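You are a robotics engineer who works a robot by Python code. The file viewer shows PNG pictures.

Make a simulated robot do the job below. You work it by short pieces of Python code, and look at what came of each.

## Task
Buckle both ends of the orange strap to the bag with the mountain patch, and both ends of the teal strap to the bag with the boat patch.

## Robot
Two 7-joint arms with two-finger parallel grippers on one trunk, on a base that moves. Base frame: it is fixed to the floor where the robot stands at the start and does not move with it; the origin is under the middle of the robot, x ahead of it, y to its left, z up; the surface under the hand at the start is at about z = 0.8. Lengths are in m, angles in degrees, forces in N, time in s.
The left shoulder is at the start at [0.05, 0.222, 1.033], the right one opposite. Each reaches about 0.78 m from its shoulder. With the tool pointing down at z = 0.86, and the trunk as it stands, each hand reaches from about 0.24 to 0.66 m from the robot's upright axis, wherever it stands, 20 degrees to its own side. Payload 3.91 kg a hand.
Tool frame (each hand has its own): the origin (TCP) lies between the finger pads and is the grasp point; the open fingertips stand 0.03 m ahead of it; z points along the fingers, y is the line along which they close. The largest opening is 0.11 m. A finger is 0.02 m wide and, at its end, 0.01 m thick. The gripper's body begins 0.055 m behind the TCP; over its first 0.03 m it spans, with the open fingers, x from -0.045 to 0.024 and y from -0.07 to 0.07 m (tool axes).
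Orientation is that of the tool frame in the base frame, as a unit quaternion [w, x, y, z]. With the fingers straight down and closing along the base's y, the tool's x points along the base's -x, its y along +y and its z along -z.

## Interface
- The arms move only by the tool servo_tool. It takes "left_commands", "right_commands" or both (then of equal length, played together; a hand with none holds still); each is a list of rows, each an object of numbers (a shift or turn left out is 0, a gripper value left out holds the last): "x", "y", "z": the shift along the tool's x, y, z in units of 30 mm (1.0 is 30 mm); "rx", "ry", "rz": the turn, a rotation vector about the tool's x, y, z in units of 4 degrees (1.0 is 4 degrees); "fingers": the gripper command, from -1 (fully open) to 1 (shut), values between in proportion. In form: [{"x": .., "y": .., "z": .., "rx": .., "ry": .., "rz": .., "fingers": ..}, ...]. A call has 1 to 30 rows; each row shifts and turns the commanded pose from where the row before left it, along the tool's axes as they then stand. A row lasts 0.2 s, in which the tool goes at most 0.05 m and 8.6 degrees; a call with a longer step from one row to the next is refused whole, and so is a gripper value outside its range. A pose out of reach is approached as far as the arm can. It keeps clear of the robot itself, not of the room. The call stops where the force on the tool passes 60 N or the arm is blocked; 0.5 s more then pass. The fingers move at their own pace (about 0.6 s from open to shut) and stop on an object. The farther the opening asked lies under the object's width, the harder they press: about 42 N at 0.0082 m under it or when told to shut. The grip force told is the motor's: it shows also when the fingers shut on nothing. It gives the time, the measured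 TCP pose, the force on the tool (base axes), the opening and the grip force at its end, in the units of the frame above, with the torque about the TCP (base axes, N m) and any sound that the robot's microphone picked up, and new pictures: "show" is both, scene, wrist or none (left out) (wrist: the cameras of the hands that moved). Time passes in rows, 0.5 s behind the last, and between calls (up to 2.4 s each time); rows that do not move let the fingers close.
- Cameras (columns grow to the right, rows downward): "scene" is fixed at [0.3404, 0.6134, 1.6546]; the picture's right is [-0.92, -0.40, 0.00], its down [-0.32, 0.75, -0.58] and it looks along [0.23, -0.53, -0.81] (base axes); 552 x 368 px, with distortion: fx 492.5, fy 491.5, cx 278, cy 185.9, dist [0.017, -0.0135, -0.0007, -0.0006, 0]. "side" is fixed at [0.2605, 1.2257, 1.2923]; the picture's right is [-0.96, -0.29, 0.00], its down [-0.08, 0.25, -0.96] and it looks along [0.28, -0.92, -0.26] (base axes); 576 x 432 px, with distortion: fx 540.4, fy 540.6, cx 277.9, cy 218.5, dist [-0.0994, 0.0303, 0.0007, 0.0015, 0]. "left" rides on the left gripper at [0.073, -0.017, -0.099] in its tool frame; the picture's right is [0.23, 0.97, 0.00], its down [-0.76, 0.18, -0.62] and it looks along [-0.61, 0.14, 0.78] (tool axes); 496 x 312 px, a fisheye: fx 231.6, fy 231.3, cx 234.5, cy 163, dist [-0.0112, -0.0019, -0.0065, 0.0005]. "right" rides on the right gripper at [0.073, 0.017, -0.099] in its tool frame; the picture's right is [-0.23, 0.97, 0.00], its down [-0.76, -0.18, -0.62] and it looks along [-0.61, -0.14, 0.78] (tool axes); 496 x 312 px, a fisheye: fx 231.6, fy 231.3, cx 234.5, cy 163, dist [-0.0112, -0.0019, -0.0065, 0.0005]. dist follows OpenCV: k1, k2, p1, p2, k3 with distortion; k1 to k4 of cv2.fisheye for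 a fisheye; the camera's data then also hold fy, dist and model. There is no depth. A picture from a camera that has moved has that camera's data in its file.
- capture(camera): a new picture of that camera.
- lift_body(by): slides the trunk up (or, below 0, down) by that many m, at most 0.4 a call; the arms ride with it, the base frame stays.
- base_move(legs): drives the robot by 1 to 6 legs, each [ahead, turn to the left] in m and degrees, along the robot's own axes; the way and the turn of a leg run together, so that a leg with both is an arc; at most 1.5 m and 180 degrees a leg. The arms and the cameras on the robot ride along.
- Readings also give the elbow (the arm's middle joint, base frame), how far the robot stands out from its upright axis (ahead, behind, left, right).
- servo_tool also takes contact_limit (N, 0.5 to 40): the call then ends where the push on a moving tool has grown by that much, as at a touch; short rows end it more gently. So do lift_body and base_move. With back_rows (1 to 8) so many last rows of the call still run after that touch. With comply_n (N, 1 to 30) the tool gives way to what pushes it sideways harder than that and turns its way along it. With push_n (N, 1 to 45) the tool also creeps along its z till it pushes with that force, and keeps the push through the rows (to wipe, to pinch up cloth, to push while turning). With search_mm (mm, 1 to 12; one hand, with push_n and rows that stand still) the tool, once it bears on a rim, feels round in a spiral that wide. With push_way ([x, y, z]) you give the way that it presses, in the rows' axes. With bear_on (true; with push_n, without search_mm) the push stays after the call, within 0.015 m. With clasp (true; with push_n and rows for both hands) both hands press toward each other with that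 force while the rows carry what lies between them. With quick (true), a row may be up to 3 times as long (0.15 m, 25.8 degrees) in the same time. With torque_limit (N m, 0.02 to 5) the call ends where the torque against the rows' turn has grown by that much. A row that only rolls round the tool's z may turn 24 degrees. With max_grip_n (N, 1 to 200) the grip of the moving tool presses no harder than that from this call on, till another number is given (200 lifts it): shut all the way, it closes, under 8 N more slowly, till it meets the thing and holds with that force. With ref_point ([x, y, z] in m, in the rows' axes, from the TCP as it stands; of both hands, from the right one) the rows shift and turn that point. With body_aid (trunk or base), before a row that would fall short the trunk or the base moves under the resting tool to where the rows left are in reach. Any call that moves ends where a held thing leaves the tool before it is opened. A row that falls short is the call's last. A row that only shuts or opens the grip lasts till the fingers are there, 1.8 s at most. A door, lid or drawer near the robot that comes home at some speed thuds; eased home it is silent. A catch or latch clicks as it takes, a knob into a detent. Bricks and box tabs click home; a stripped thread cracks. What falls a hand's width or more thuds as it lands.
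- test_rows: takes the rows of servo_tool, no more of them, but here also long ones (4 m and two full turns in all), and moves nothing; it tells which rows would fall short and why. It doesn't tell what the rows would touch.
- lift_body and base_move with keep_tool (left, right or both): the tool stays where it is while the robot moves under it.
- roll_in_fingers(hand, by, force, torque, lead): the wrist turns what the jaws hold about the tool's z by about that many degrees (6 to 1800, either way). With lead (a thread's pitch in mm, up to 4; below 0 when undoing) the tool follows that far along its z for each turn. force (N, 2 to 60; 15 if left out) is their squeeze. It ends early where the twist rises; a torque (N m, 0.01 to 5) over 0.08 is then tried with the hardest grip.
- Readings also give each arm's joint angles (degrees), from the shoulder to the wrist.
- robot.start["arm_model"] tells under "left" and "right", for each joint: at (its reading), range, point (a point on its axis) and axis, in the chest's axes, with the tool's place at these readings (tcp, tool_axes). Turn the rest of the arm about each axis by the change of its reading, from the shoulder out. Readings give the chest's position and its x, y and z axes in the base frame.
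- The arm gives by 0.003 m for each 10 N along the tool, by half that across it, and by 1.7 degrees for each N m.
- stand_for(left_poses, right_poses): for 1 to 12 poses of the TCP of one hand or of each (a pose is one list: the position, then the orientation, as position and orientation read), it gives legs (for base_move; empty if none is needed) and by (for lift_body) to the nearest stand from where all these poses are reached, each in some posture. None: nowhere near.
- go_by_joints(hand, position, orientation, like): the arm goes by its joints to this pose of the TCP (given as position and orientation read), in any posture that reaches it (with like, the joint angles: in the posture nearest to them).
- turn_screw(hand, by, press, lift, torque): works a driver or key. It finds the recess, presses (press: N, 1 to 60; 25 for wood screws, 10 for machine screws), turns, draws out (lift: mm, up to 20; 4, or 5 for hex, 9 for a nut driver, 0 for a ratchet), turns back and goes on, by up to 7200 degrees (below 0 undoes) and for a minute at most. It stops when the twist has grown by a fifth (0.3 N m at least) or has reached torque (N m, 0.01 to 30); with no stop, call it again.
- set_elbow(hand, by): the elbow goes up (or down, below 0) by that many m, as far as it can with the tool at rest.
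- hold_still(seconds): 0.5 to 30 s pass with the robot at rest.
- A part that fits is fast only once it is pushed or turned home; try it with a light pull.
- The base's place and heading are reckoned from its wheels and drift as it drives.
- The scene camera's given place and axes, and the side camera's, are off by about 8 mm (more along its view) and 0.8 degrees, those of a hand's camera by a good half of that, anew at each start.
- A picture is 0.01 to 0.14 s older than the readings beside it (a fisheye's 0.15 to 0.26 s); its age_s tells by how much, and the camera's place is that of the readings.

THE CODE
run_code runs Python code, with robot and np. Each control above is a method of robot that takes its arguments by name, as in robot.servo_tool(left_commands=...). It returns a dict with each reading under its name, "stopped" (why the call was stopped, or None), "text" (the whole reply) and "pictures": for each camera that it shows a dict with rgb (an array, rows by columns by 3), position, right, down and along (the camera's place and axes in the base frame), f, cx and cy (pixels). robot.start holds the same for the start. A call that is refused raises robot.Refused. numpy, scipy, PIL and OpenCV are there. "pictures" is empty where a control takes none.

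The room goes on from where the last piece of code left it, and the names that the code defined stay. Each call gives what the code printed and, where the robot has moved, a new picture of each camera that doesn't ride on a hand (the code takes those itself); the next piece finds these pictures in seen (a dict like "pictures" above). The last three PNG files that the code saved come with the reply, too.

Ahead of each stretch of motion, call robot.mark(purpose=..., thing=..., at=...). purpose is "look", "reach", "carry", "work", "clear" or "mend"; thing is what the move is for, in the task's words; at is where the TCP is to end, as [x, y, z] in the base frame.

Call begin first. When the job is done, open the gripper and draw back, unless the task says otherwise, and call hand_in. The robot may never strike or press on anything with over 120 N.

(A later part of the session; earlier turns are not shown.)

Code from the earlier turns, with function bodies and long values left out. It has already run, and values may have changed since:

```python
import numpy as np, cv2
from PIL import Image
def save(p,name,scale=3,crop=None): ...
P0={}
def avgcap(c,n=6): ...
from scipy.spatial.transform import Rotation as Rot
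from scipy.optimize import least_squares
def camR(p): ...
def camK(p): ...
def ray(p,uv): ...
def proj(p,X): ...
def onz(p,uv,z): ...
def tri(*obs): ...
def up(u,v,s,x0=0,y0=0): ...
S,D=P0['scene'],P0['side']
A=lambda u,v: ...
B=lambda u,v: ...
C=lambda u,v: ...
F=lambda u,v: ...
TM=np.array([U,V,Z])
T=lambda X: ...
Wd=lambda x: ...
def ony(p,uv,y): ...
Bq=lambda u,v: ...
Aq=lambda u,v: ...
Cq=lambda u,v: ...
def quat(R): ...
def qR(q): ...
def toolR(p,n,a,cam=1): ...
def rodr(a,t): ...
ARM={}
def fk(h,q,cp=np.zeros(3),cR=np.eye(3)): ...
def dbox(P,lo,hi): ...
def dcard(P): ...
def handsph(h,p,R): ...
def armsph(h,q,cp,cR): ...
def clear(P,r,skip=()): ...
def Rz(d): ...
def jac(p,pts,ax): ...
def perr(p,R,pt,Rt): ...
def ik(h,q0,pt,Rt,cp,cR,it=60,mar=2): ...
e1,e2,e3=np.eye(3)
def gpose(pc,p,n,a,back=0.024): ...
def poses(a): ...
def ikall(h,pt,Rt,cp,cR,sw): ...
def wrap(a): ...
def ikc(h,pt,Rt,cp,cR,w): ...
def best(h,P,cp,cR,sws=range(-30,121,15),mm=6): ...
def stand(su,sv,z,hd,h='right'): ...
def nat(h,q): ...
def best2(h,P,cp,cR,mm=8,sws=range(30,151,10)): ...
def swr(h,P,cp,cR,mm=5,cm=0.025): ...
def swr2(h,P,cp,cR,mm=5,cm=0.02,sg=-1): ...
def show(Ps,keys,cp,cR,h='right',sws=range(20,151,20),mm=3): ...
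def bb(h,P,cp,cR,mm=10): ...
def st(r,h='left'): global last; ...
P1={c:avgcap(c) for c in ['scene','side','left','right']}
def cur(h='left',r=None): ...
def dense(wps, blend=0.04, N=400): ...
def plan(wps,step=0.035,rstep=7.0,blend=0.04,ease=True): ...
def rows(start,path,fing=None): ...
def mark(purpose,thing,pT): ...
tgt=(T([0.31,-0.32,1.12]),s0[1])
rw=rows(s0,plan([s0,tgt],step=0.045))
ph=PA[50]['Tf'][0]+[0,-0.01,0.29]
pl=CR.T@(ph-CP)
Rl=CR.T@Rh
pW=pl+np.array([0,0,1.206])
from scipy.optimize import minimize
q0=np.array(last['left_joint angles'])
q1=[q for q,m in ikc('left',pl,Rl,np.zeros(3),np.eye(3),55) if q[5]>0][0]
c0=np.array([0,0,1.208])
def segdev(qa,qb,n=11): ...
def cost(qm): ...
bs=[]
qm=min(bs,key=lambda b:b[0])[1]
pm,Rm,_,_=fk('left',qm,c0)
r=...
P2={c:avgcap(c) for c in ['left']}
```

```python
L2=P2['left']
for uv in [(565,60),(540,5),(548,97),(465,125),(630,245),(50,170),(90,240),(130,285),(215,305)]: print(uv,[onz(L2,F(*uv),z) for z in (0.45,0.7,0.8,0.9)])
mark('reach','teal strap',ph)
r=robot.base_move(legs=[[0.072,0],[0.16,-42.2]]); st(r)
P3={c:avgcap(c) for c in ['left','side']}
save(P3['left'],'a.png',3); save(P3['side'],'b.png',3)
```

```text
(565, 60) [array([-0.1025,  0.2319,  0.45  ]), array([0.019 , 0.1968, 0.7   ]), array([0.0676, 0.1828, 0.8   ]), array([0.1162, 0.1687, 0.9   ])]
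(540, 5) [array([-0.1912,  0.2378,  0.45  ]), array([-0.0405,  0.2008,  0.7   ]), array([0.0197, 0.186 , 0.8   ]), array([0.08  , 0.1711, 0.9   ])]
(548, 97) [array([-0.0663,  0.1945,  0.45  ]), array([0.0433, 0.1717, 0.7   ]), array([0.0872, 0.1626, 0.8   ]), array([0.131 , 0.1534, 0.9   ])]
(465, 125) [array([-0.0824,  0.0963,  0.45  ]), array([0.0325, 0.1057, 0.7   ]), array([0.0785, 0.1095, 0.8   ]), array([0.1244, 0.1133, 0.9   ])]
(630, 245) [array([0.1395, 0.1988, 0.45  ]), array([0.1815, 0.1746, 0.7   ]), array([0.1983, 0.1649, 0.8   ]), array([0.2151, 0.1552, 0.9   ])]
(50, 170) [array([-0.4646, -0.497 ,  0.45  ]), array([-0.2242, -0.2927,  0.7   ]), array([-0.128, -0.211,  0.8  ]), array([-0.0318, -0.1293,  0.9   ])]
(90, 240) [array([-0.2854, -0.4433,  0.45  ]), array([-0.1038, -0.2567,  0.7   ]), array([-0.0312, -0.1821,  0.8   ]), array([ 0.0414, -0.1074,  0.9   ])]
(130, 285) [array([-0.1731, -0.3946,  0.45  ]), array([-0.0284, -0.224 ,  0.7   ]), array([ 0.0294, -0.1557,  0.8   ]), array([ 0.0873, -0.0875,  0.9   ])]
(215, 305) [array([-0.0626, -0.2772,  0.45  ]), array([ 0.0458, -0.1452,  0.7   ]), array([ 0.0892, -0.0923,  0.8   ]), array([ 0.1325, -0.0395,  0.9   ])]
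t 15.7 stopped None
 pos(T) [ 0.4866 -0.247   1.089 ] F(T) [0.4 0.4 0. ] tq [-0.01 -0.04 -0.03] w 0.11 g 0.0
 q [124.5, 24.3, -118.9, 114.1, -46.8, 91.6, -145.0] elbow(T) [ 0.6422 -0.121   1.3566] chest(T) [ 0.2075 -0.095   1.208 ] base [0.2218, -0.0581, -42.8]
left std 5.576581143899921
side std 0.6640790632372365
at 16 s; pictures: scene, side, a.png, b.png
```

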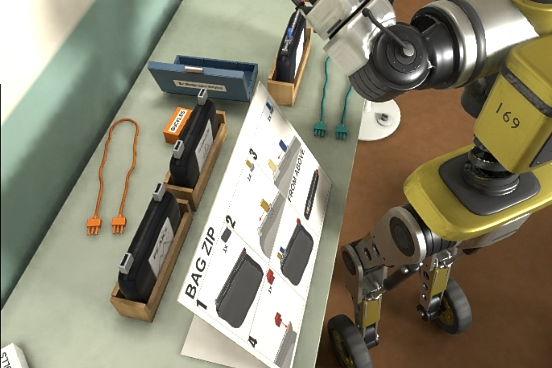

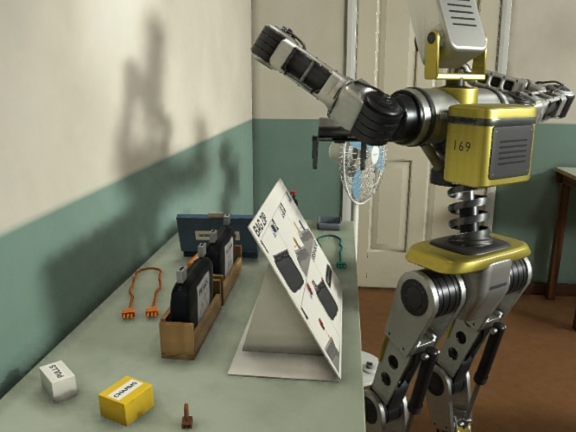

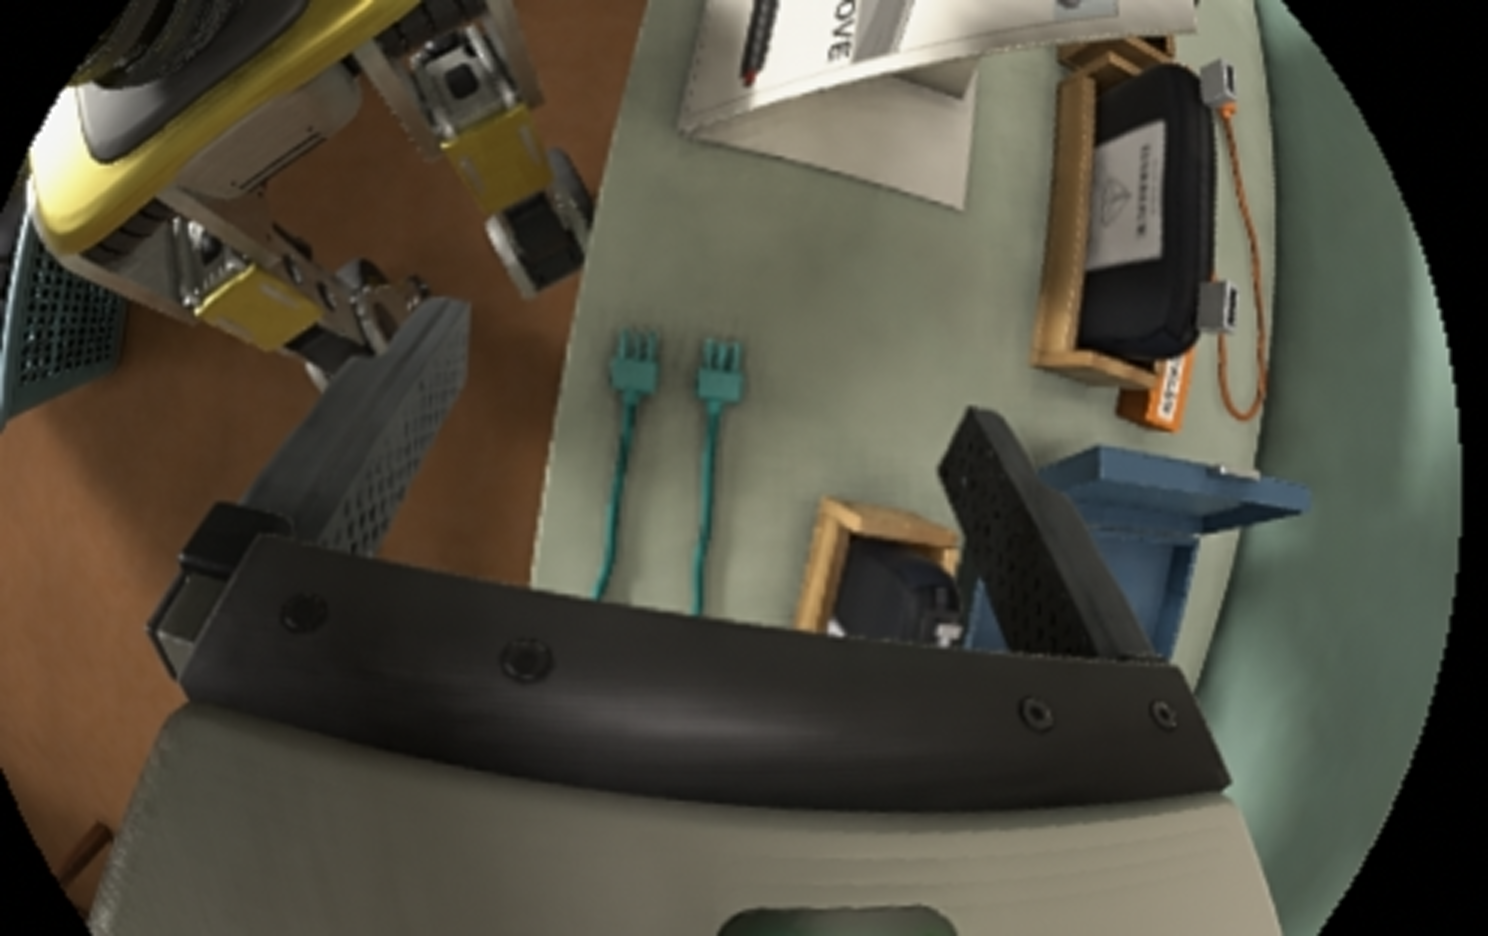

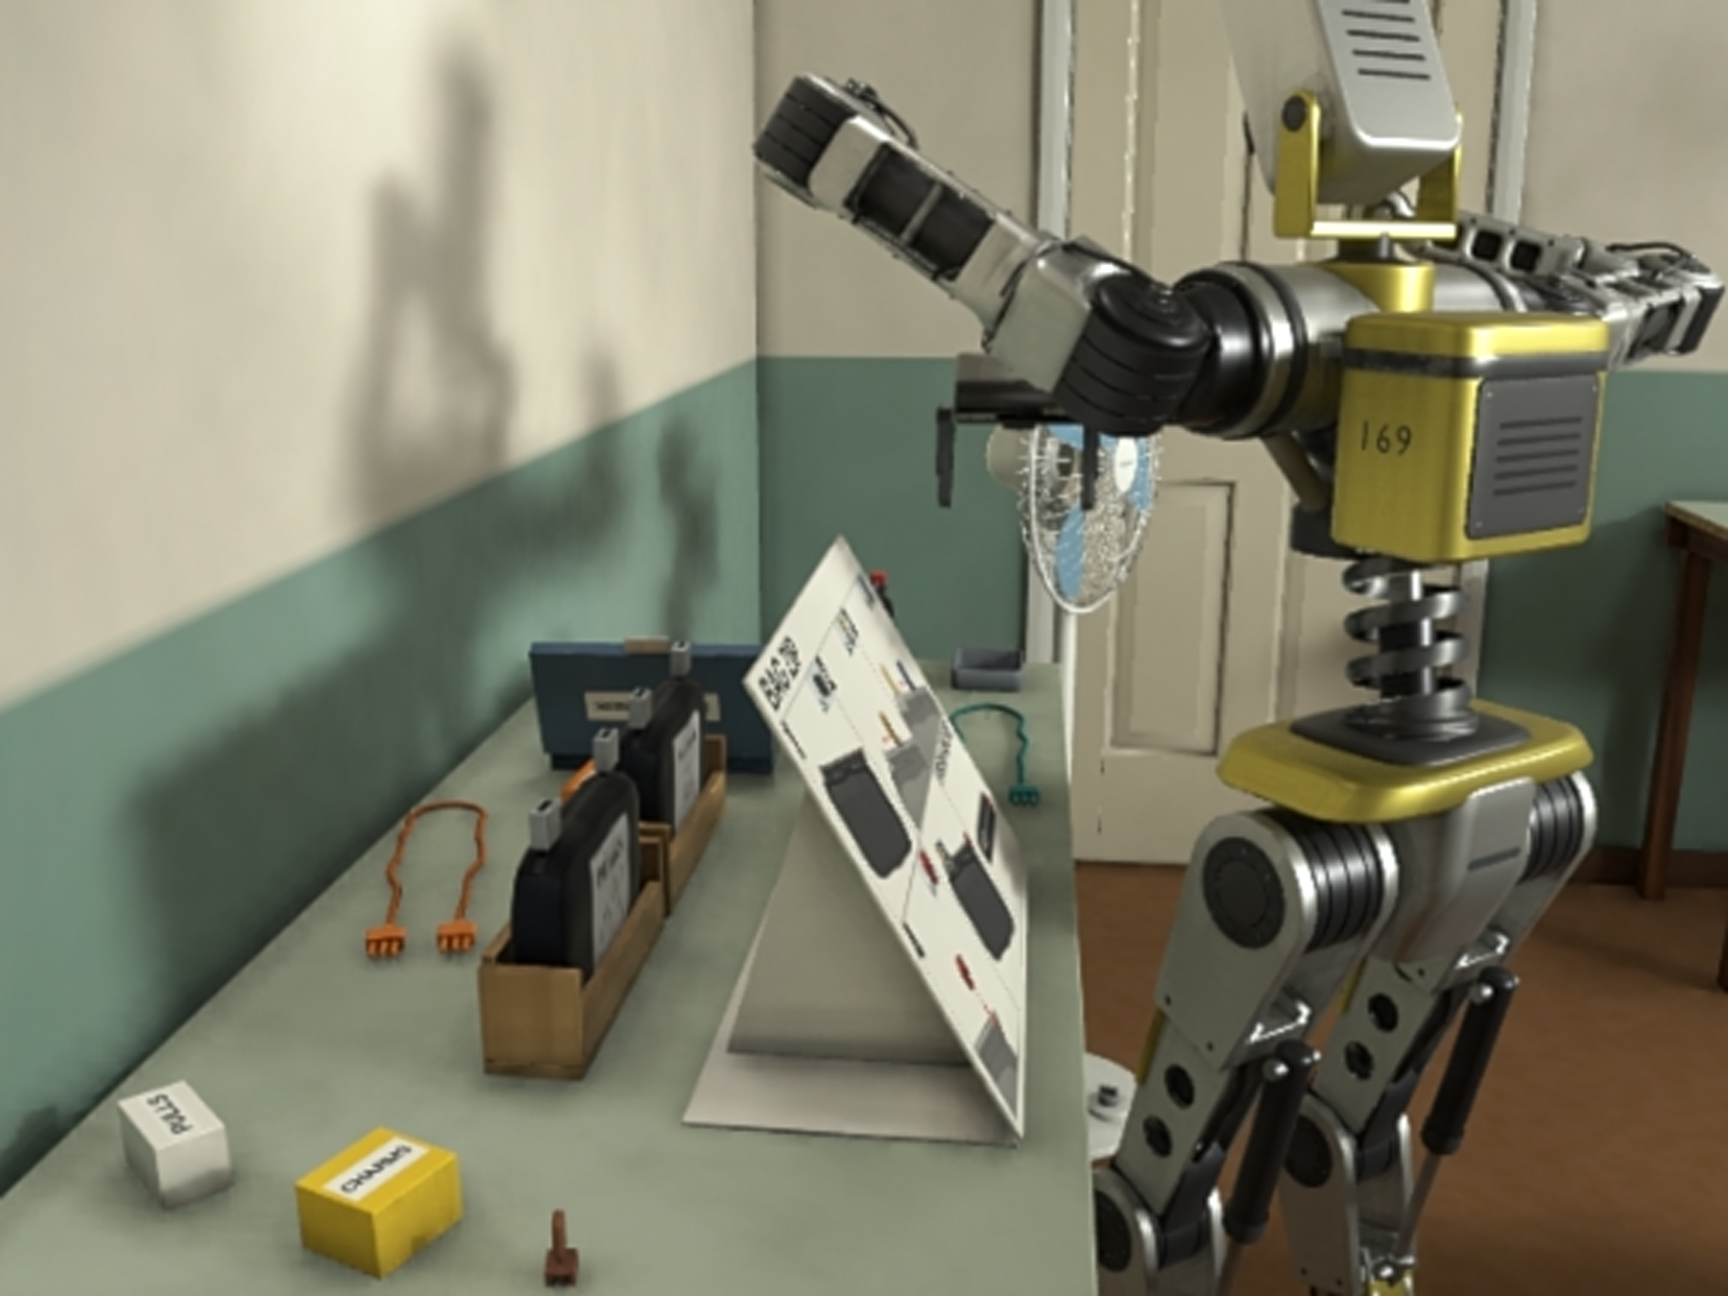

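```python
mark('reach','teal strap',ph)
r=robot.base_move(legs=[[0.06,0]]); st(r)
P4={c:avgcap(c,10) for c in ['left','side']}
save(P4['left'],'a.png',3); save(P4['side'],'b.png',3)
```

```text
t 19.2 stopped stopped in leg 1: the robot was blocked (the scanner: something stands in the base's way); the commanded pose is now the measured one
 pos(T) [ 0.5173 -0.2881  1.0905] F(T) [ 0.   0.2 -0.7] tq [ 0.    0.   -0.01] w 0.11 g 0.1
 q [124.5, 24.3, -118.9, 114.1, -46.8, 91.6, -145.0] elbow(T) [ 0.6707 -0.1646  1.3592] chest(T) [ 0.2371 -0.1352  1.2078] base [0.2555, -0.0909, -42.8]
  > stops so far: 1
  > stopped in leg 1: the robot was blocked (the scanner: something stands in the base's way); the commanded pose is now the measured one
left std 4.501939917789284
side std 0.7074984745845394
at 19 s; pictures: scene, side, a.png, b.png
```

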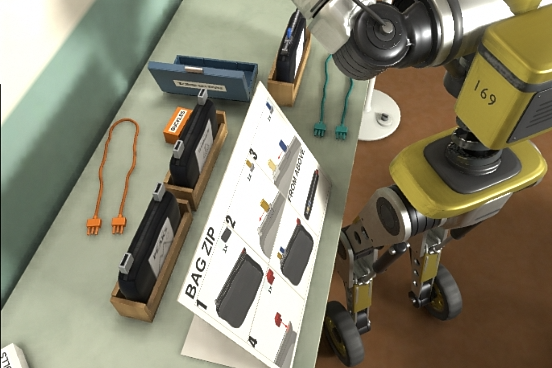

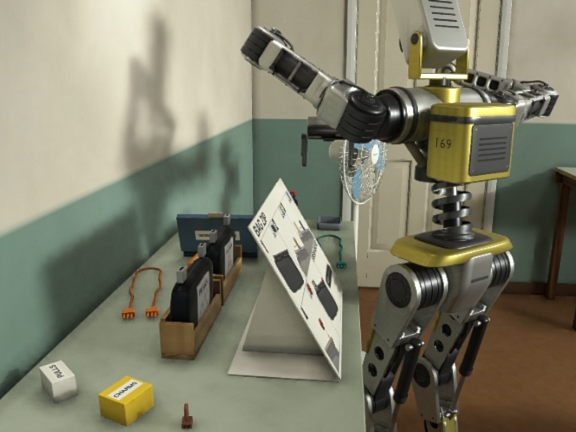

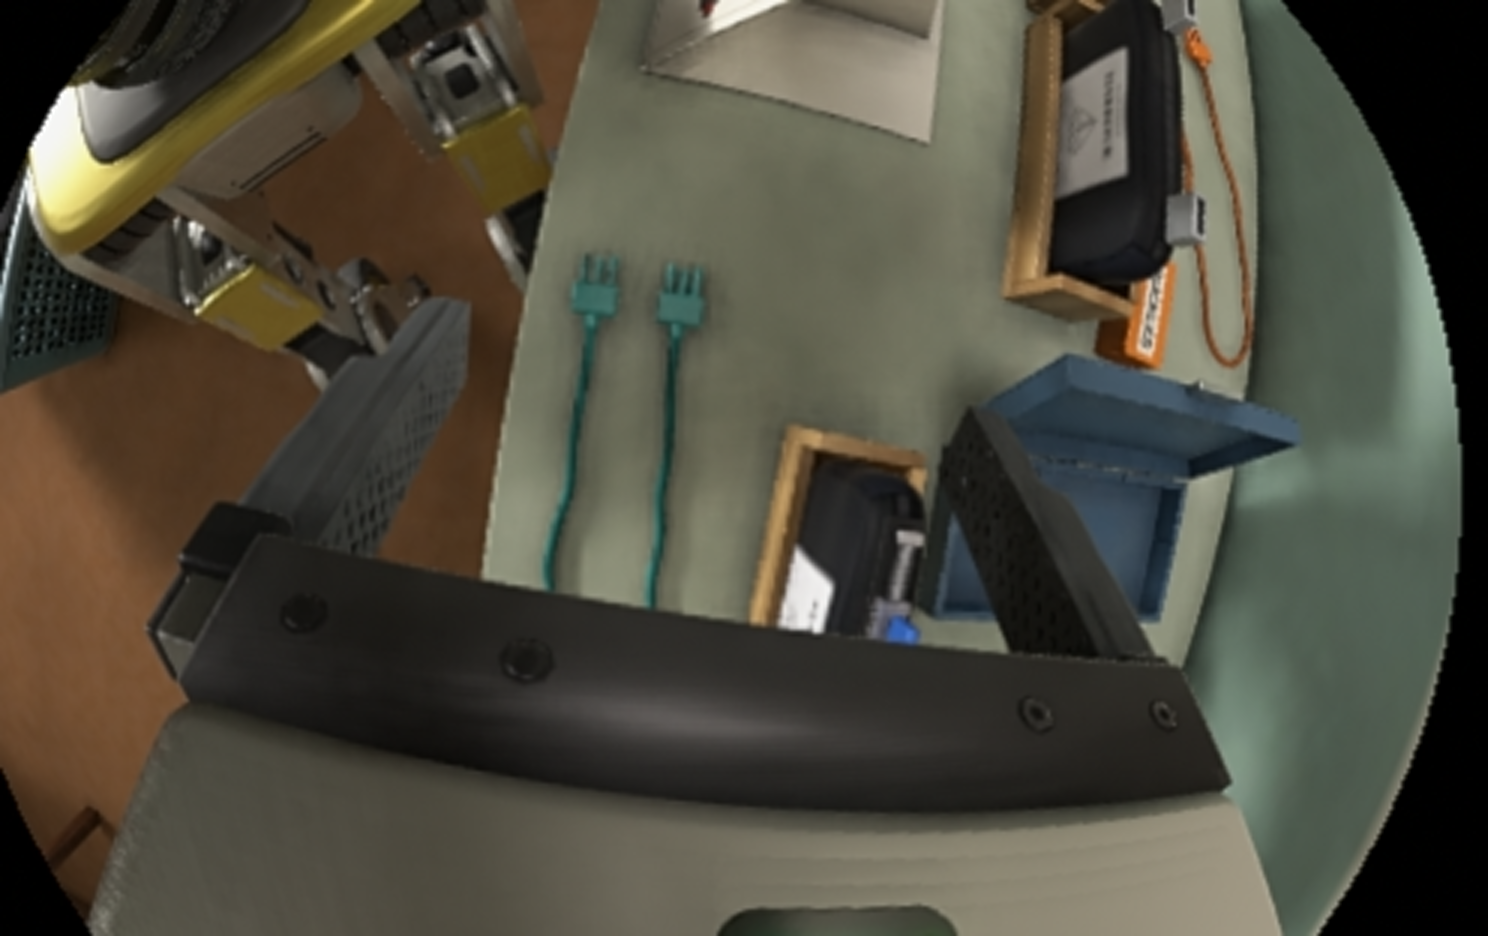

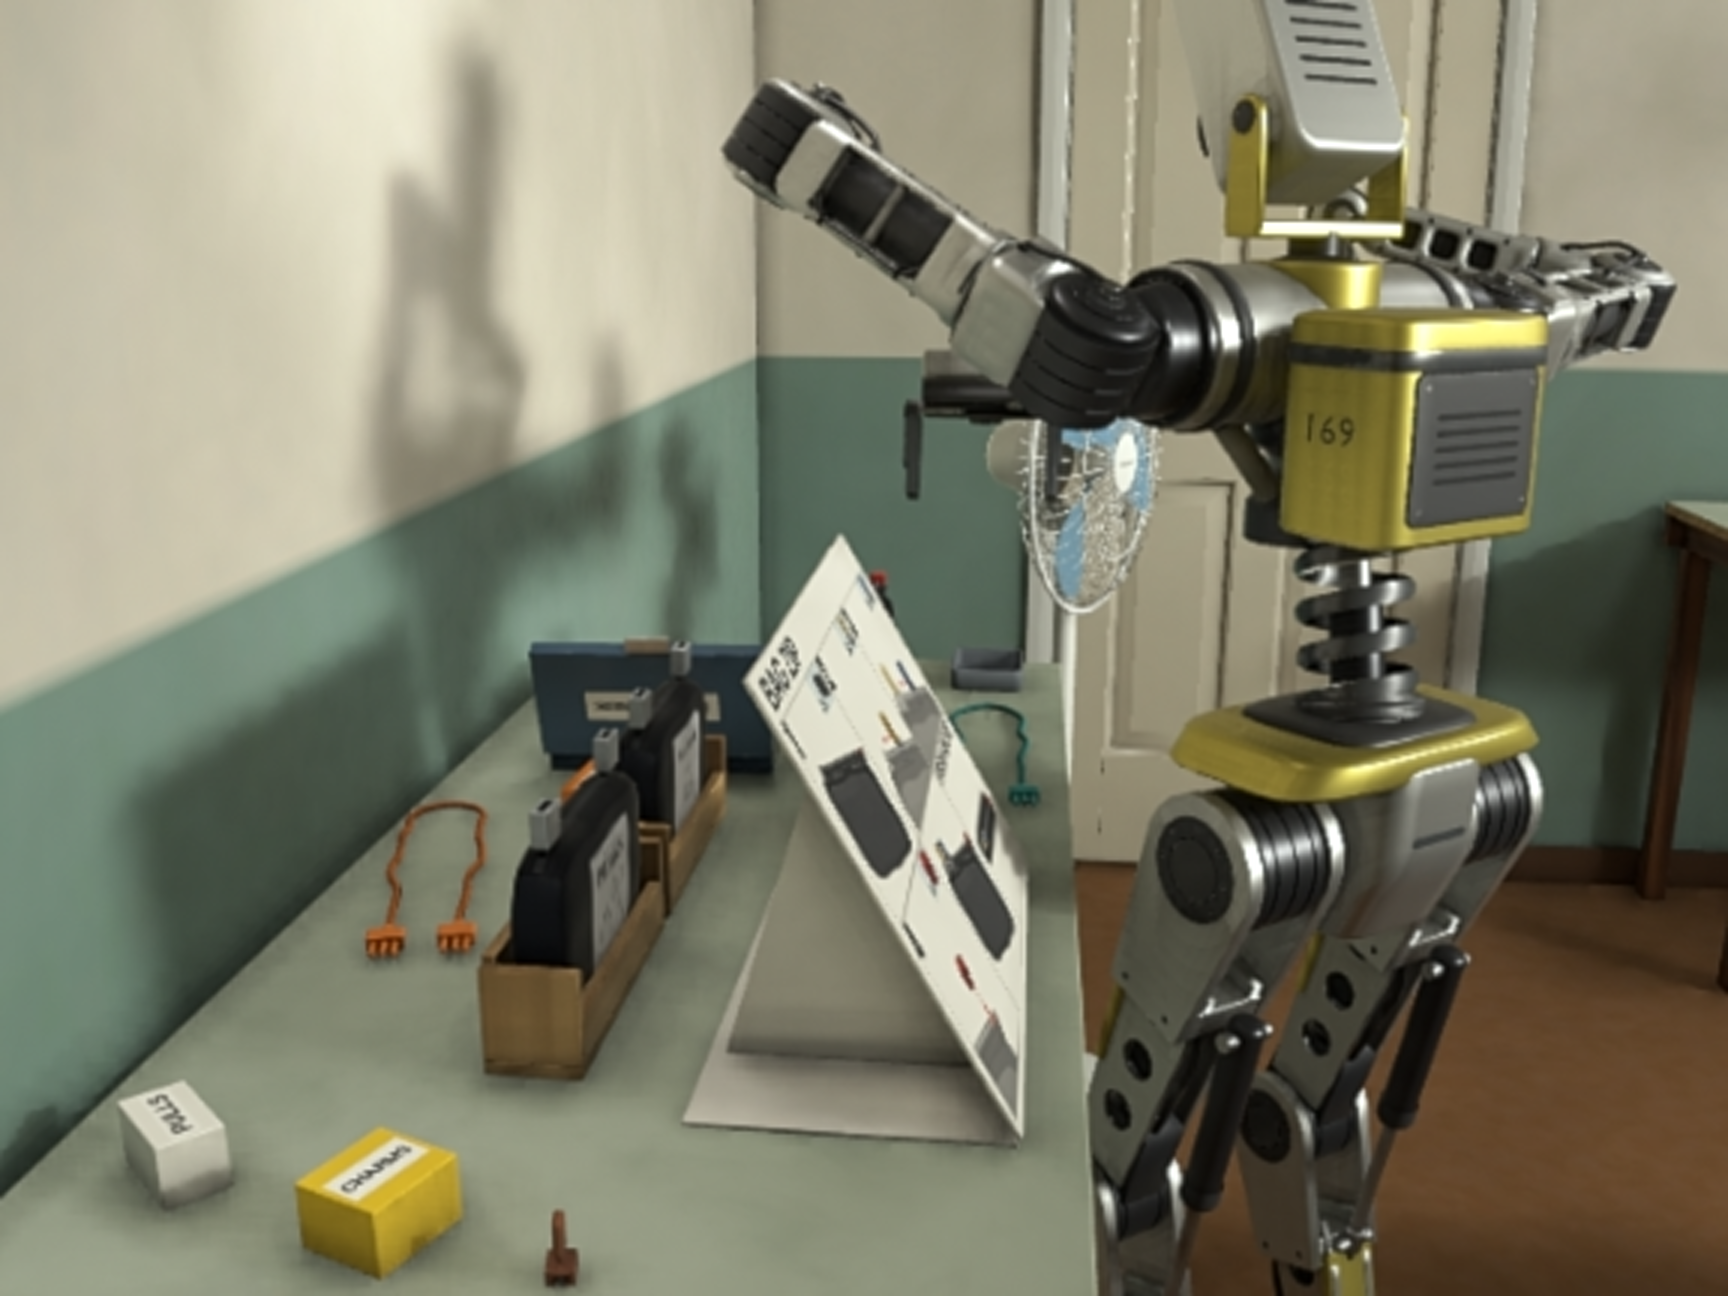

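```python
def grid(p,name,crop,scale,step=10,pts=None,gain=1.0,gam=1.0):
    x0,y0,x1,y1=crop; im=p['rgb'][y0:y1,x0:x1].astype(float)
    im=np.clip(255*(im*gain/255)**gam,0,255).astype(np.uint8)
    im=cv2.resize(im,None,fx=scale,fy=scale,interpolation=cv2.INTER_CUBIC).copy()
    if step:
      for x in range((x0//step+1)*step,x1,step):
        X=int((x-x0+.5)*scale); cv2.line(im,(X,0),(X,8),(255,255,0),1); cv2.putText(im,str(x),(X-12,20),0,0.4,(255,255,0),1)
      for y in range((y0//step+1)*step,y1,step):
        Y=int((y-y0+.5)*scale); cv2.line(im,(0,Y),(8,Y),(255,255,0),1); cv2.putText(im,str(y),(10,Y+4),0,0.4,(255,255,0),1)
    if pts is not None:
        for seg in pts:
            q=((np.array(seg)-[x0,y0]+.5)*scale-.5)
            if len(q)==1: cv2.circle(im,tuple(np.round(q[0]).astype(int)),3,(255,0,255),1)
            else: cv2.polylines(im,[np.round(q*16).astype(np.int32)],False,(255,0,255),1,cv2.LINE_AA,4)
    Image.fromarray(im).save(name)
VIEWS={}
def snap(name,n=10,r=None):
    p=avgcap('left',n); r=r or last; p['tool']=(np.array(r['left_position']),qR(r['left_orientation'])); p['w']=r['left_width']; VIEWS[name]=p; return p
L4=P4['left']; L4['tool']=(np.array(last['left_position']),qR(last['left_orientation'])); L4['w']=0.11; VIEWS['hover']=L4
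def toolpts(p,X):
    tp,tR=p['tool']; return proj(p,tp+np.atleast_2d(X)@tR.T)
def fingerlines(p,w):
    return [toolpts(p,[[0.01,s*w/2,0.0],[0.01,s*w/2,0.03],[-0.01,s*w/2,0.03],[-0.01,s*w/2,0.0]]) for s in(-1,1)]
grid(L4,'a.png',(180,75,250,125),16)
grid(L4,'b.png',(90,85,370,200),5,pts=fingerlines(L4,0.11),gam=0.6)
grid(L4,'c.png',(325,0,425,125),10)
for uv in [(595,298),(681,309)]: print(T(onz(L4,F(*uv),0.787)))
print(T(onz(L4,F(1198,218),0.94)),T(onz(L4,F(1190,10),0.94)))
```

```text
[ 0.4735 -0.2272  0.787 ]
[ 0.5262 -0.2246  0.787 ]
[ 0.7764 -0.1203  0.94  ] [0.7772 0.028  0.94  ]
at 19 s; pictures: a.png, b.png, c.png
```

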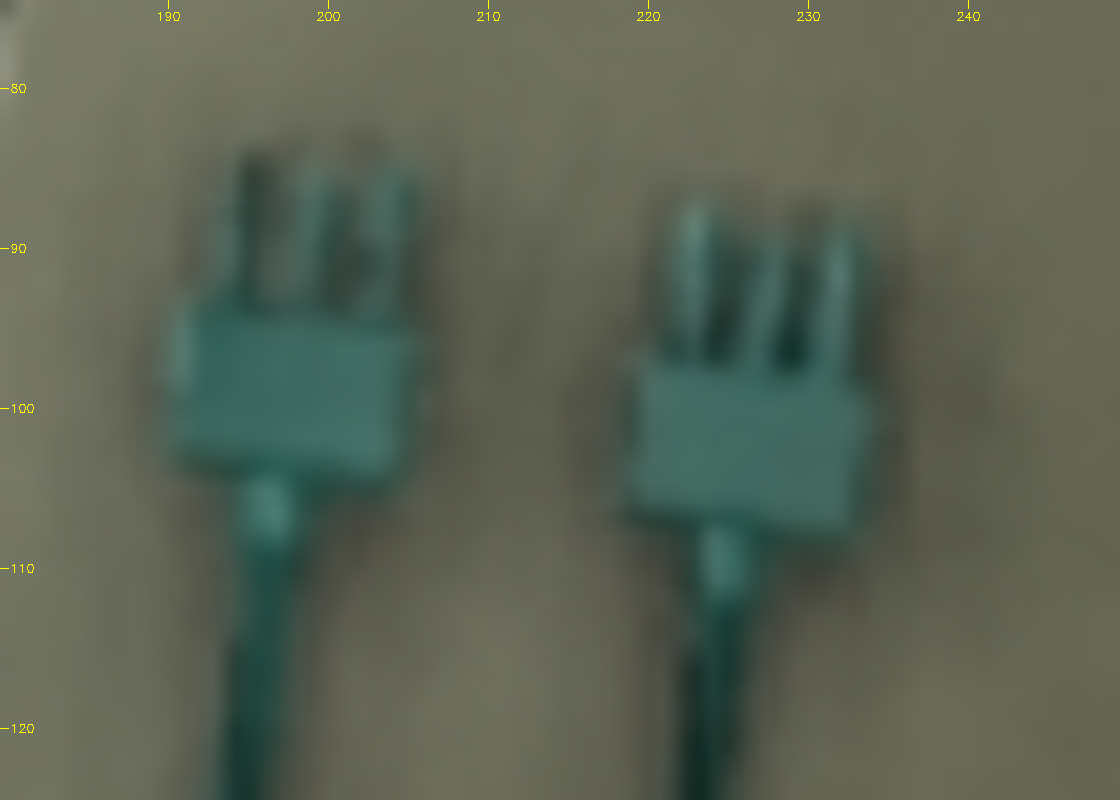

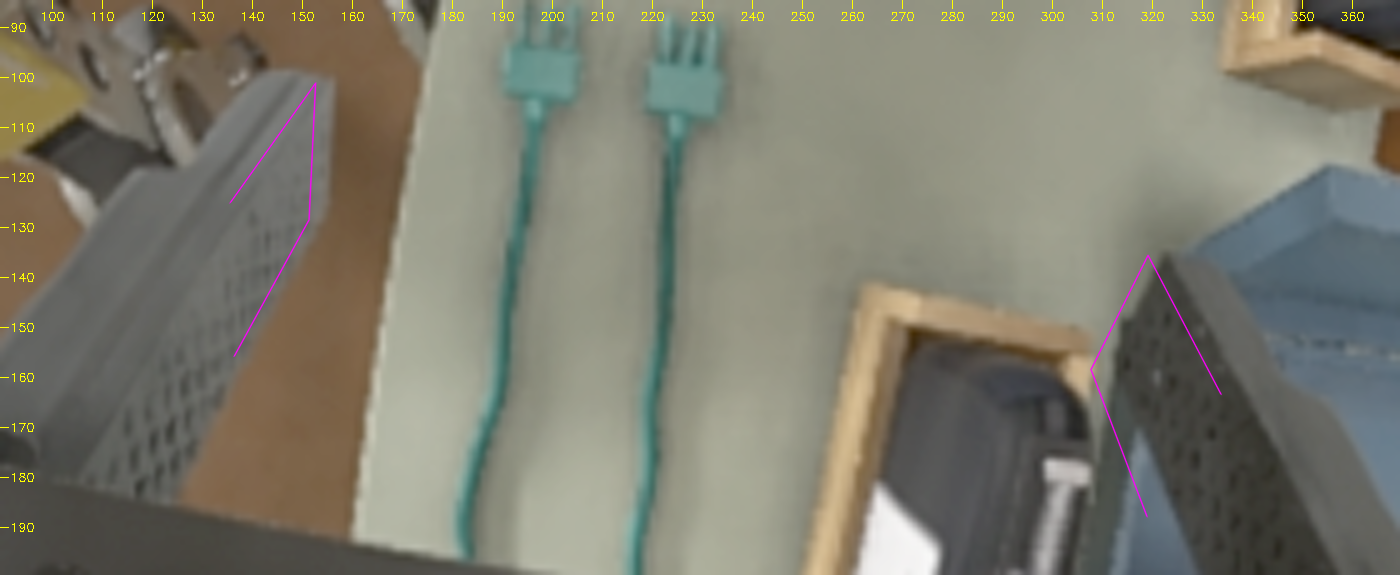

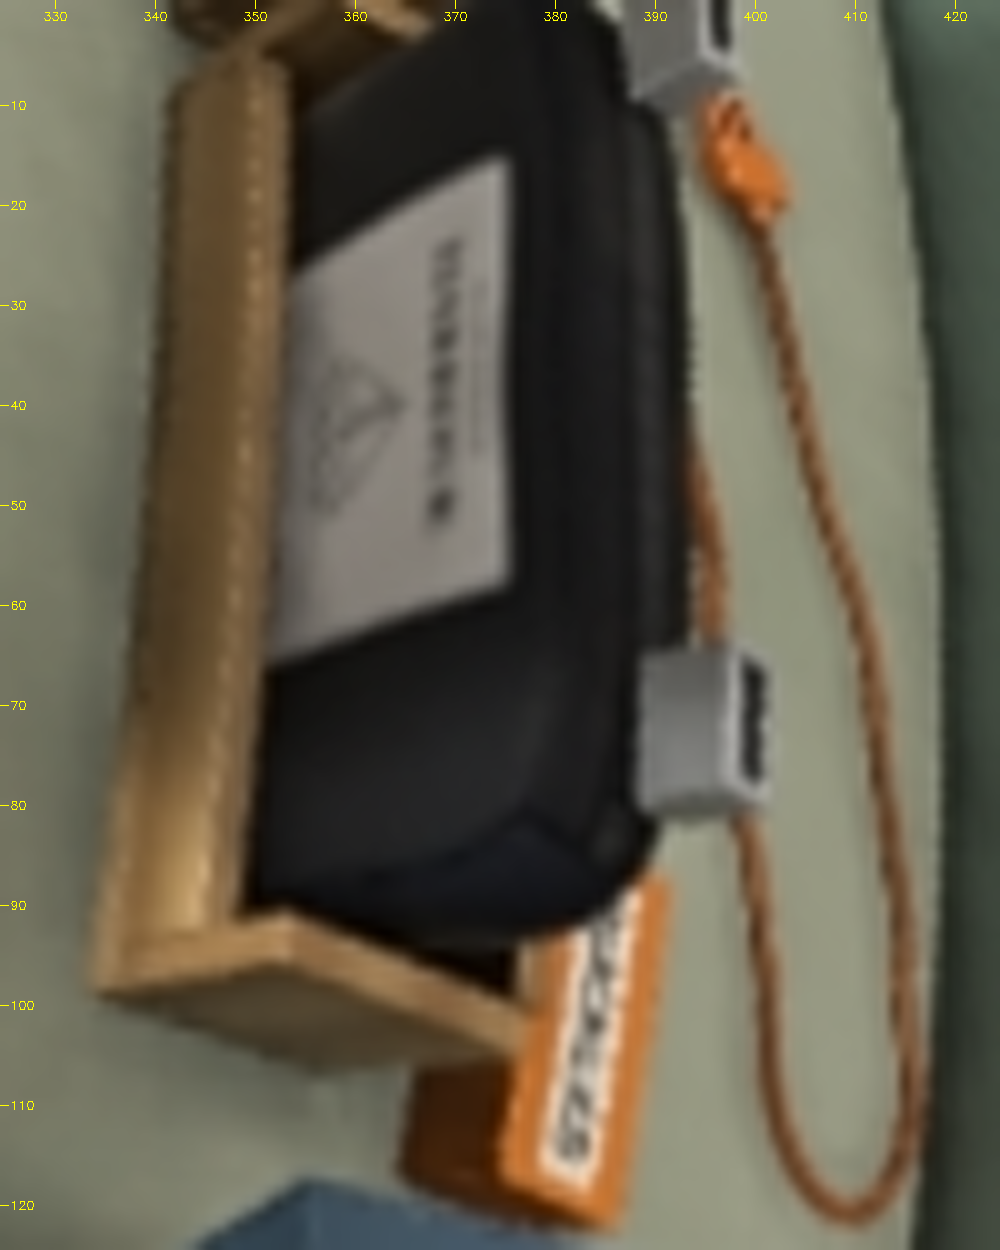

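```python
VW={'S':(S,'S',0),'D':(D,'D',0),'L0':(P0['left'],'L',0),'R0':(P0['right'],'R',0),'R1':(P1['right'],'R',0),'L2':(P2['left'],'L',0),'L3':(P3['left'],'L',1),'L4':(L4,'L',1)}
OBS={
'Tn':{'S':up(693,1038,8,255,0),'R0':up(553,225,8,130,60),'R1':F(626,191),'L0':F(193,325),'L3':F(634,376),'L4':up(293,392,16,180,75)},
'Tf':{'S':up(520,1008,8,255,0),'R0':up(668,412,8,130,60),'R1':F(659,243),'L0':F(210,378),'L3':F(720,386),'L4':up(748,445,16,180,75)},
'cBR':{'S':F(995,552),'D':C(1455,690),'R0':F(850,152),'R1':F(807,116),'L0':F(352,307),'L3':F(680,130),'L4':F(641,70)},
'cBL':{'L0':F(950,324),'R1':F(1227,19),'L2':F(1110,377),'D':C(1447,1250)},
'cTR':{'S':F(779,243),'D':C(1082,48),'R1':F(960,459),'L3':F(1195,28)},
'cTL':{'S':F(533,903),'D':C(887,345),'L2':F(1441,636)},
'cfoot':{'R0':F(935,427),'R1':F(882,316),'L3':F(962,209),'L4':F(929,143)},
'cfootL':{'S':F(543,1061),'D':C(768,1222)},
'st3':{'S':F(877,317),'R0':up(608,742,8,130,60),'R1':F(638,346),'L3':F(826,500),'L4':F(790,426)},
'stB':{'S':F(682,397),'R0':F(840,537),'R1':F(811,412),'L3':F(1033,362),'L4':F(1004,296)},
'stM':{'S':A(575,1205),'D':C(565,1135)},
'B2':{'S':B(497,180),'D':C(762,268),'R1':F(890,528),'L3':F(1232,305),'L4':up(752,722,10,325,0)},
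'B1':{'S':B(302,600),'D':C(682,364),'L3':F(1230,82)},
'M2':{'S':A(614,266),'D':C(612,448),'R1':F(1165,432)},
'M1':{'S':A(382,768),'D':C(490,592),'R1':F(1290,385)},
'Of':{'S':A(166,503),'D':C(170,845),'L4':up(742,172,10,325,0)},
'On':{'S':A(341,495),'D':C(314,836)},
'lid':{'S':F(445,185),'D':C(462,270)},
'tcorner':{'S':F(1143,38),'R0':F(137,473),'R1':F(226,377),'D':C(1520,308)},
}
def corr(p,e,dr=None):
    R=camR(p); R2=R@Rot.from_rotvec(e[3:]).as_matrix(); pos=p['position']+R@e[:3]
    if dr is not None:
        Q=Rz(np.degrees(dr[2])); c=np.array([0.25,-0.09,0]); pos=Q@(pos-c)+c+[dr[0],dr[1],0]; R2=Q@R2
    q=dict(p); q['position']=pos; q['right'],q['down'],q['along']=R2.T; return q
TOOLOBS=[]  # (view, tool xyz, uv, sigma)
def BA(verbose=True):
    names=list(OBS); X0=np.array([tri(*[(VW[v][0],uv) for v,uv in OBS[n].items()])[0] for n in names])
    def unpack(x):
        E={k:x[6*i:6*i+6] for i,k in enumerate('SDLR')}; dr=x[24:27]
        return E,dr,{v:corr(p,E[k],None if m else dr) for v,(p,k,m) in VW.items()},x[27:].reshape(-1,3)
    def res(x):
        E,dr,cams,X=unpack(x); o=[]
        for n,Xi in zip(names,X):
            for v,uv in OBS[n].items(): o.append((proj(cams[v],Xi)[0]-uv)/(0.7 if VW[v][2]<2 else 0.4))
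        for v,xt,uv,sg in TOOLOBS: o.append((toolpts(cams[v],xt)[0]-uv)/sg)
        for k in 'SD': o+= [E[k][:3]/0.007,E[k][3:]/0.01]
        for k in 'LR': o+= [E[k][:3]/0.003,E[k][3:]/0.006]
        o.append(dr/[0.01,0.01,0.02]); return np.concatenate(o)
    s=least_squares(res,np.r_[np.zeros(27),X0.ravel()],loss='soft_l1',x_scale=0.005)
    E,dr,cams,X=unpack(s.x); PT={n:T(x) for n,x in zip(names,X)}
    if verbose:
        for k in E: print(k,E[k][:3]*1000,np.degrees(E[k][3:]))
        print('drift',dr)
        for n,Xi in zip(names,X): print(n,T(Xi),{v:round(float(np.linalg.norm(proj(cams[v],Xi)[0]-uv)),1) for v,uv in OBS[n].items()})
        for v,xt,uv,sg in TOOLOBS: print(v,xt,toolpts(cams[v],xt)[0]-uv)
    return E,dr,cams,PT
E,dr,CAMS,PT=BA()
```

```text
S [-1.5603  0.0281 -6.6859] [-0.3748  0.2416 -0.1304]
D [ -3.8556 -12.6712  21.4206] [-0.1994  0.0619 -0.2656]
L [-2.5152 -0.5604  4.9074] [ 0.4608 -0.498   0.0039]
R [-0.0896  3.2118  2.2227] [ 0.1409 -0.1897  0.0946]
drift [-0.0026 -0.0017 -0.0021]
Tn [ 0.4687 -0.2285  0.806 ] {'S': 0.2, 'R0': 0.2, 'R1': 0.8, 'L0': 0.2, 'L3': 0.2, 'L4': 0.4}
Tf [ 0.5183 -0.2254  0.8076] {'S': 0.5, 'R0': 0.3, 'R1': 0.3, 'L0': 0.4, 'L3': 0.3, 'L4': 0.2}
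cBR [ 0.4656 -0.0759  0.8004] {'S': 0.6, 'D': 0.9, 'R0': 1.2, 'R1': 0.6, 'L0': 0.3, 'L3': 1.1, 'L4': 0.8}
cBL [0.4638 0.3387 0.8044] {'L0': 1.0, 'R1': 0.5, 'L2': 4.3, 'D': 0.2}
cTR [ 0.6179 -0.0771  1.0593] {'S': 0.1, 'D': 0.7, 'R1': 0.3, 'L3': 0.2}
cTL [0.6177 0.3417 1.0622] {'S': 0.4, 'D': 0.4, 'L2': 1.1}
cfoot [ 0.6572 -0.076   0.7964] {'R0': 0.8, 'R1': 0.6, 'L3': 0.4, 'L4': 0.4}
cfootL [0.6565 0.3394 0.7983] {'S': 0.3, 'D': 0.3}
st3 [ 0.5964 -0.2814  0.8011] {'S': 0.1, 'R0': 0.3, 'R1': 1.4, 'L3': 0.3, 'L4': 0.5}
stB [ 0.7262 -0.1656  0.798 ] {'S': 0.4, 'R0': 0.3, 'R1': 0.3, 'L3': 0.3, 'L4': 0.6}
stM [0.727  0.298  0.7967] {'S': 0.1, 'D': 0.1}
B2 [ 0.7545 -0.1278  0.9525] {'S': 0.2, 'D': 0.1, 'R1': 0.2, 'L3': 0.6, 'L4': 0.4}
B1 [0.7551 0.0134 0.9524] {'S': 0.3, 'D': 0.4, 'L3': 0.2}
M2 [0.7541 0.1166 0.9541] {'S': 0.4, 'D': 0.1, 'R1': 0.7}
M1 [0.7539 0.2594 0.9552] {'S': 0.2, 'D': 0.2, 'R1': 0.5}
Of [0.9172 0.1318 0.8016] {'S': 0.2, 'D': 0.7, 'L4': 1.5}
On [0.8695 0.1174 0.8023] {'S': 0.2, 'D': 0.2}
lid [ 0.9145 -0.2224  0.9208] {'S': 0.2, 'D': 0.2}
tcorner [ 0.4298 -0.722   0.7825] {'S': 0.2, 'R0': 0.4, 'R1': 0.3, 'D': 0.3}
at 19 s; pictures: none, as the robot has not moved
```

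```python
ZT=0.797
BOX={'table':([0.428,-0.73,0.76],[1.01,1.4,ZT]),'wall':([1.0,-2,0],[1.2,2,2]),
'bagM':([0.732,0.085,ZT],[0.777,0.295,0.922]),'bagB':([0.732,-0.16,ZT],[0.777,0.047,0.922]),'stands':([0.725,-0.17,ZT],[0.79,0.305,0.865]),
'buck':([0.805,-0.185,ZT],[0.86,-0.105,0.83]),'toolbox':([0.69,-0.41,ZT],[0.93,-0.22,0.925]),'bag3':([0.605,-0.52,ZT],[0.65,-0.29,0.96]),'stand3':([0.595,-0.52,ZT],[0.658,-0.278,0.865])}
for k in ('M1','M2','B1','B2'): v=PT[k][1]; BOX[k]=([0.747,v-0.016,0.92],[0.762,v+0.016,0.955])
def dcard(P):
    a=np.array([0.463,0.798]);b=np.array([0.618,1.063]);q=P[:,[0,2]];t=np.clip((q-a)@(b-a)/((b-a)@(b-a)),0,1)
    d=np.linalg.norm(q-(a+t[:,None]*(b-a)),axis=1); dv=np.maximum(np.maximum(-0.078-P[:,1],P[:,1]-0.342),0); return np.hypot(d,dv)
def chest(r=None):
    r=r or last; return T(r['chest position']),TM@np.array(r['chest axes']).T
print(chest()[1])
def simpath(q,path,verbose=2):
    cp,cR=chest(); out=[]
    for i,(p,R) in enumerate(path):
        q,e=ik('left',q,p,R,cp,cR,mar=1); P_,r_=armsph('left',q,cp,cR); c=clear(P_,r_); ca=clear(P_[:20],r_[:20],skip=('wall',))
        out.append(q)
        if verbose and (i%verbose==0 or i==len(path)-1): print(i,p.round(3),q.round(0),'err %.4f'%e,'clr %.3f %s'%c,'arm %.3f %s'%ca,'elb',fk('left',q,cp,cR)[2][3].round(3))
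    return out
AT=50
def grasp_pose(center,yaw=0,a=AT,low=-0.0037,zt=None):
    pv=Rz(yaw)@e2; R=toolR(pv,e3,a); lo=np.array([center[0],center[1],(ZT if zt is None else zt)+0.001])+low*pv
    return lo-0.03*R[:,2]+0.01*R[:,0],R
fw=lambda w: 1-2*w/0.11
G=grasp_pose(PT['Tf']); pre=(G[0]+[0,0,0.06],G[1])
s0=cur(); path=plan([s0,pre],step=0.035)
simpath(last['left_joint angles'],path)
rw=rows(s0,path,fw(0.042)); print(robot.test_rows(left_commands=rw)['text'])
```

```text
[[ 0.6053  0.796   0.    ]
 [-0.796   0.6053  0.    ]
 [ 0.      0.      1.    ]]
0 [ 0.517 -0.285  1.073] [ 122.   23. -121.  114.  -48.   90. -144.] err 0.0000 clr 0.161 bag3 arm 0.163 card elb [ 0.672 -0.171  1.349]
2 [ 0.518 -0.27   1.005] [ 113.   20. -127.  113.  -52.   86. -144.] err 0.0001 clr 0.093 bag3 arm 0.152 card elb [ 0.674 -0.203  1.308]
4 [ 0.518 -0.256  0.936] [ 102.   15. -133.  106.  -56.   84. -145.] err 0.0001 clr 0.036 bag3 arm 0.083 bag3 elb [ 0.668 -0.231  1.257]
6 [ 0.518 -0.246  0.885] [  94.   12. -137.   99.  -58.   83. -147.] err 0.0000 clr 0.026 bag3 arm 0.039 bag3 elb [ 0.659 -0.247  1.213]
every row is in reach
at 19 s; pictures: scene, side
```

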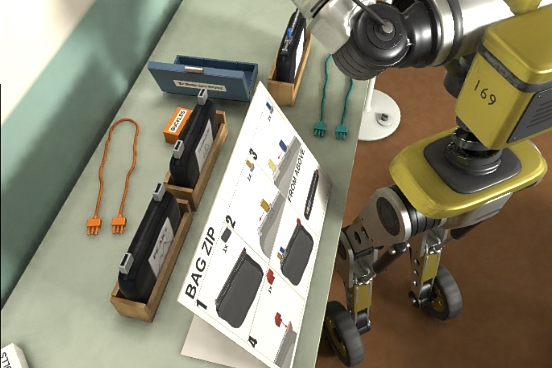

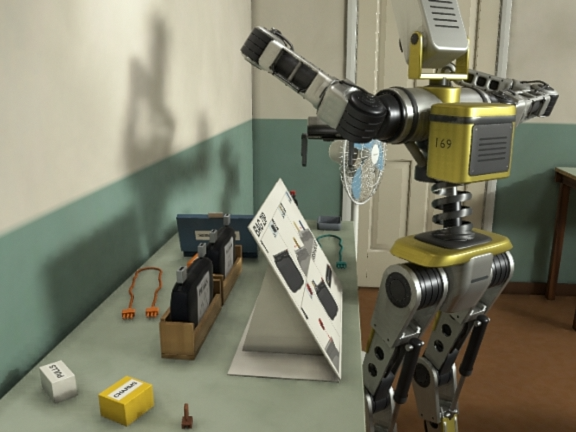

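```python
mark('reach','teal strap, first plug',G[0])
r=robot.servo_tool(left_commands=rw); st(r); CMD=pre
print(perr(*cur(),*pre))
p=snap('t1pre'); save(p,'a.png',3)
pc=corr(p,E['L'])
grid(pc,'b.png',(140,70,310,200),8,pts=fingerlines(pc,p['w'])+[proj(pc,Wd(PT[k])) for k in('Tn','Tf')],gam=0.7)
```

```text
t 21.1 stopped None
 pos(T) [ 0.519  -0.246   0.8842] F(T) [ 0.9  0.7 -0.6] tq [ 0.03  0.01 -0.01] w 0.0418 g 0.1
 q [87.9, 16.8, -128.0, 99.1, -64.6, 90.3, -143.2] elbow(T) [ 0.6772 -0.2306  1.1849] chest(T) [ 0.2371 -0.1353  1.208 ] base [0.2555, -0.091, -42.8]
  > left joints allow a turn about the tool's z of: [30.0, -320.0]
  > stops so far: 1
[-0.0008  0.0004  0.0007  0.0021  0.0021  0.0004]
left std 5.197691053977737
at 21 s; pictures: scene, side, a.png, b.png
```

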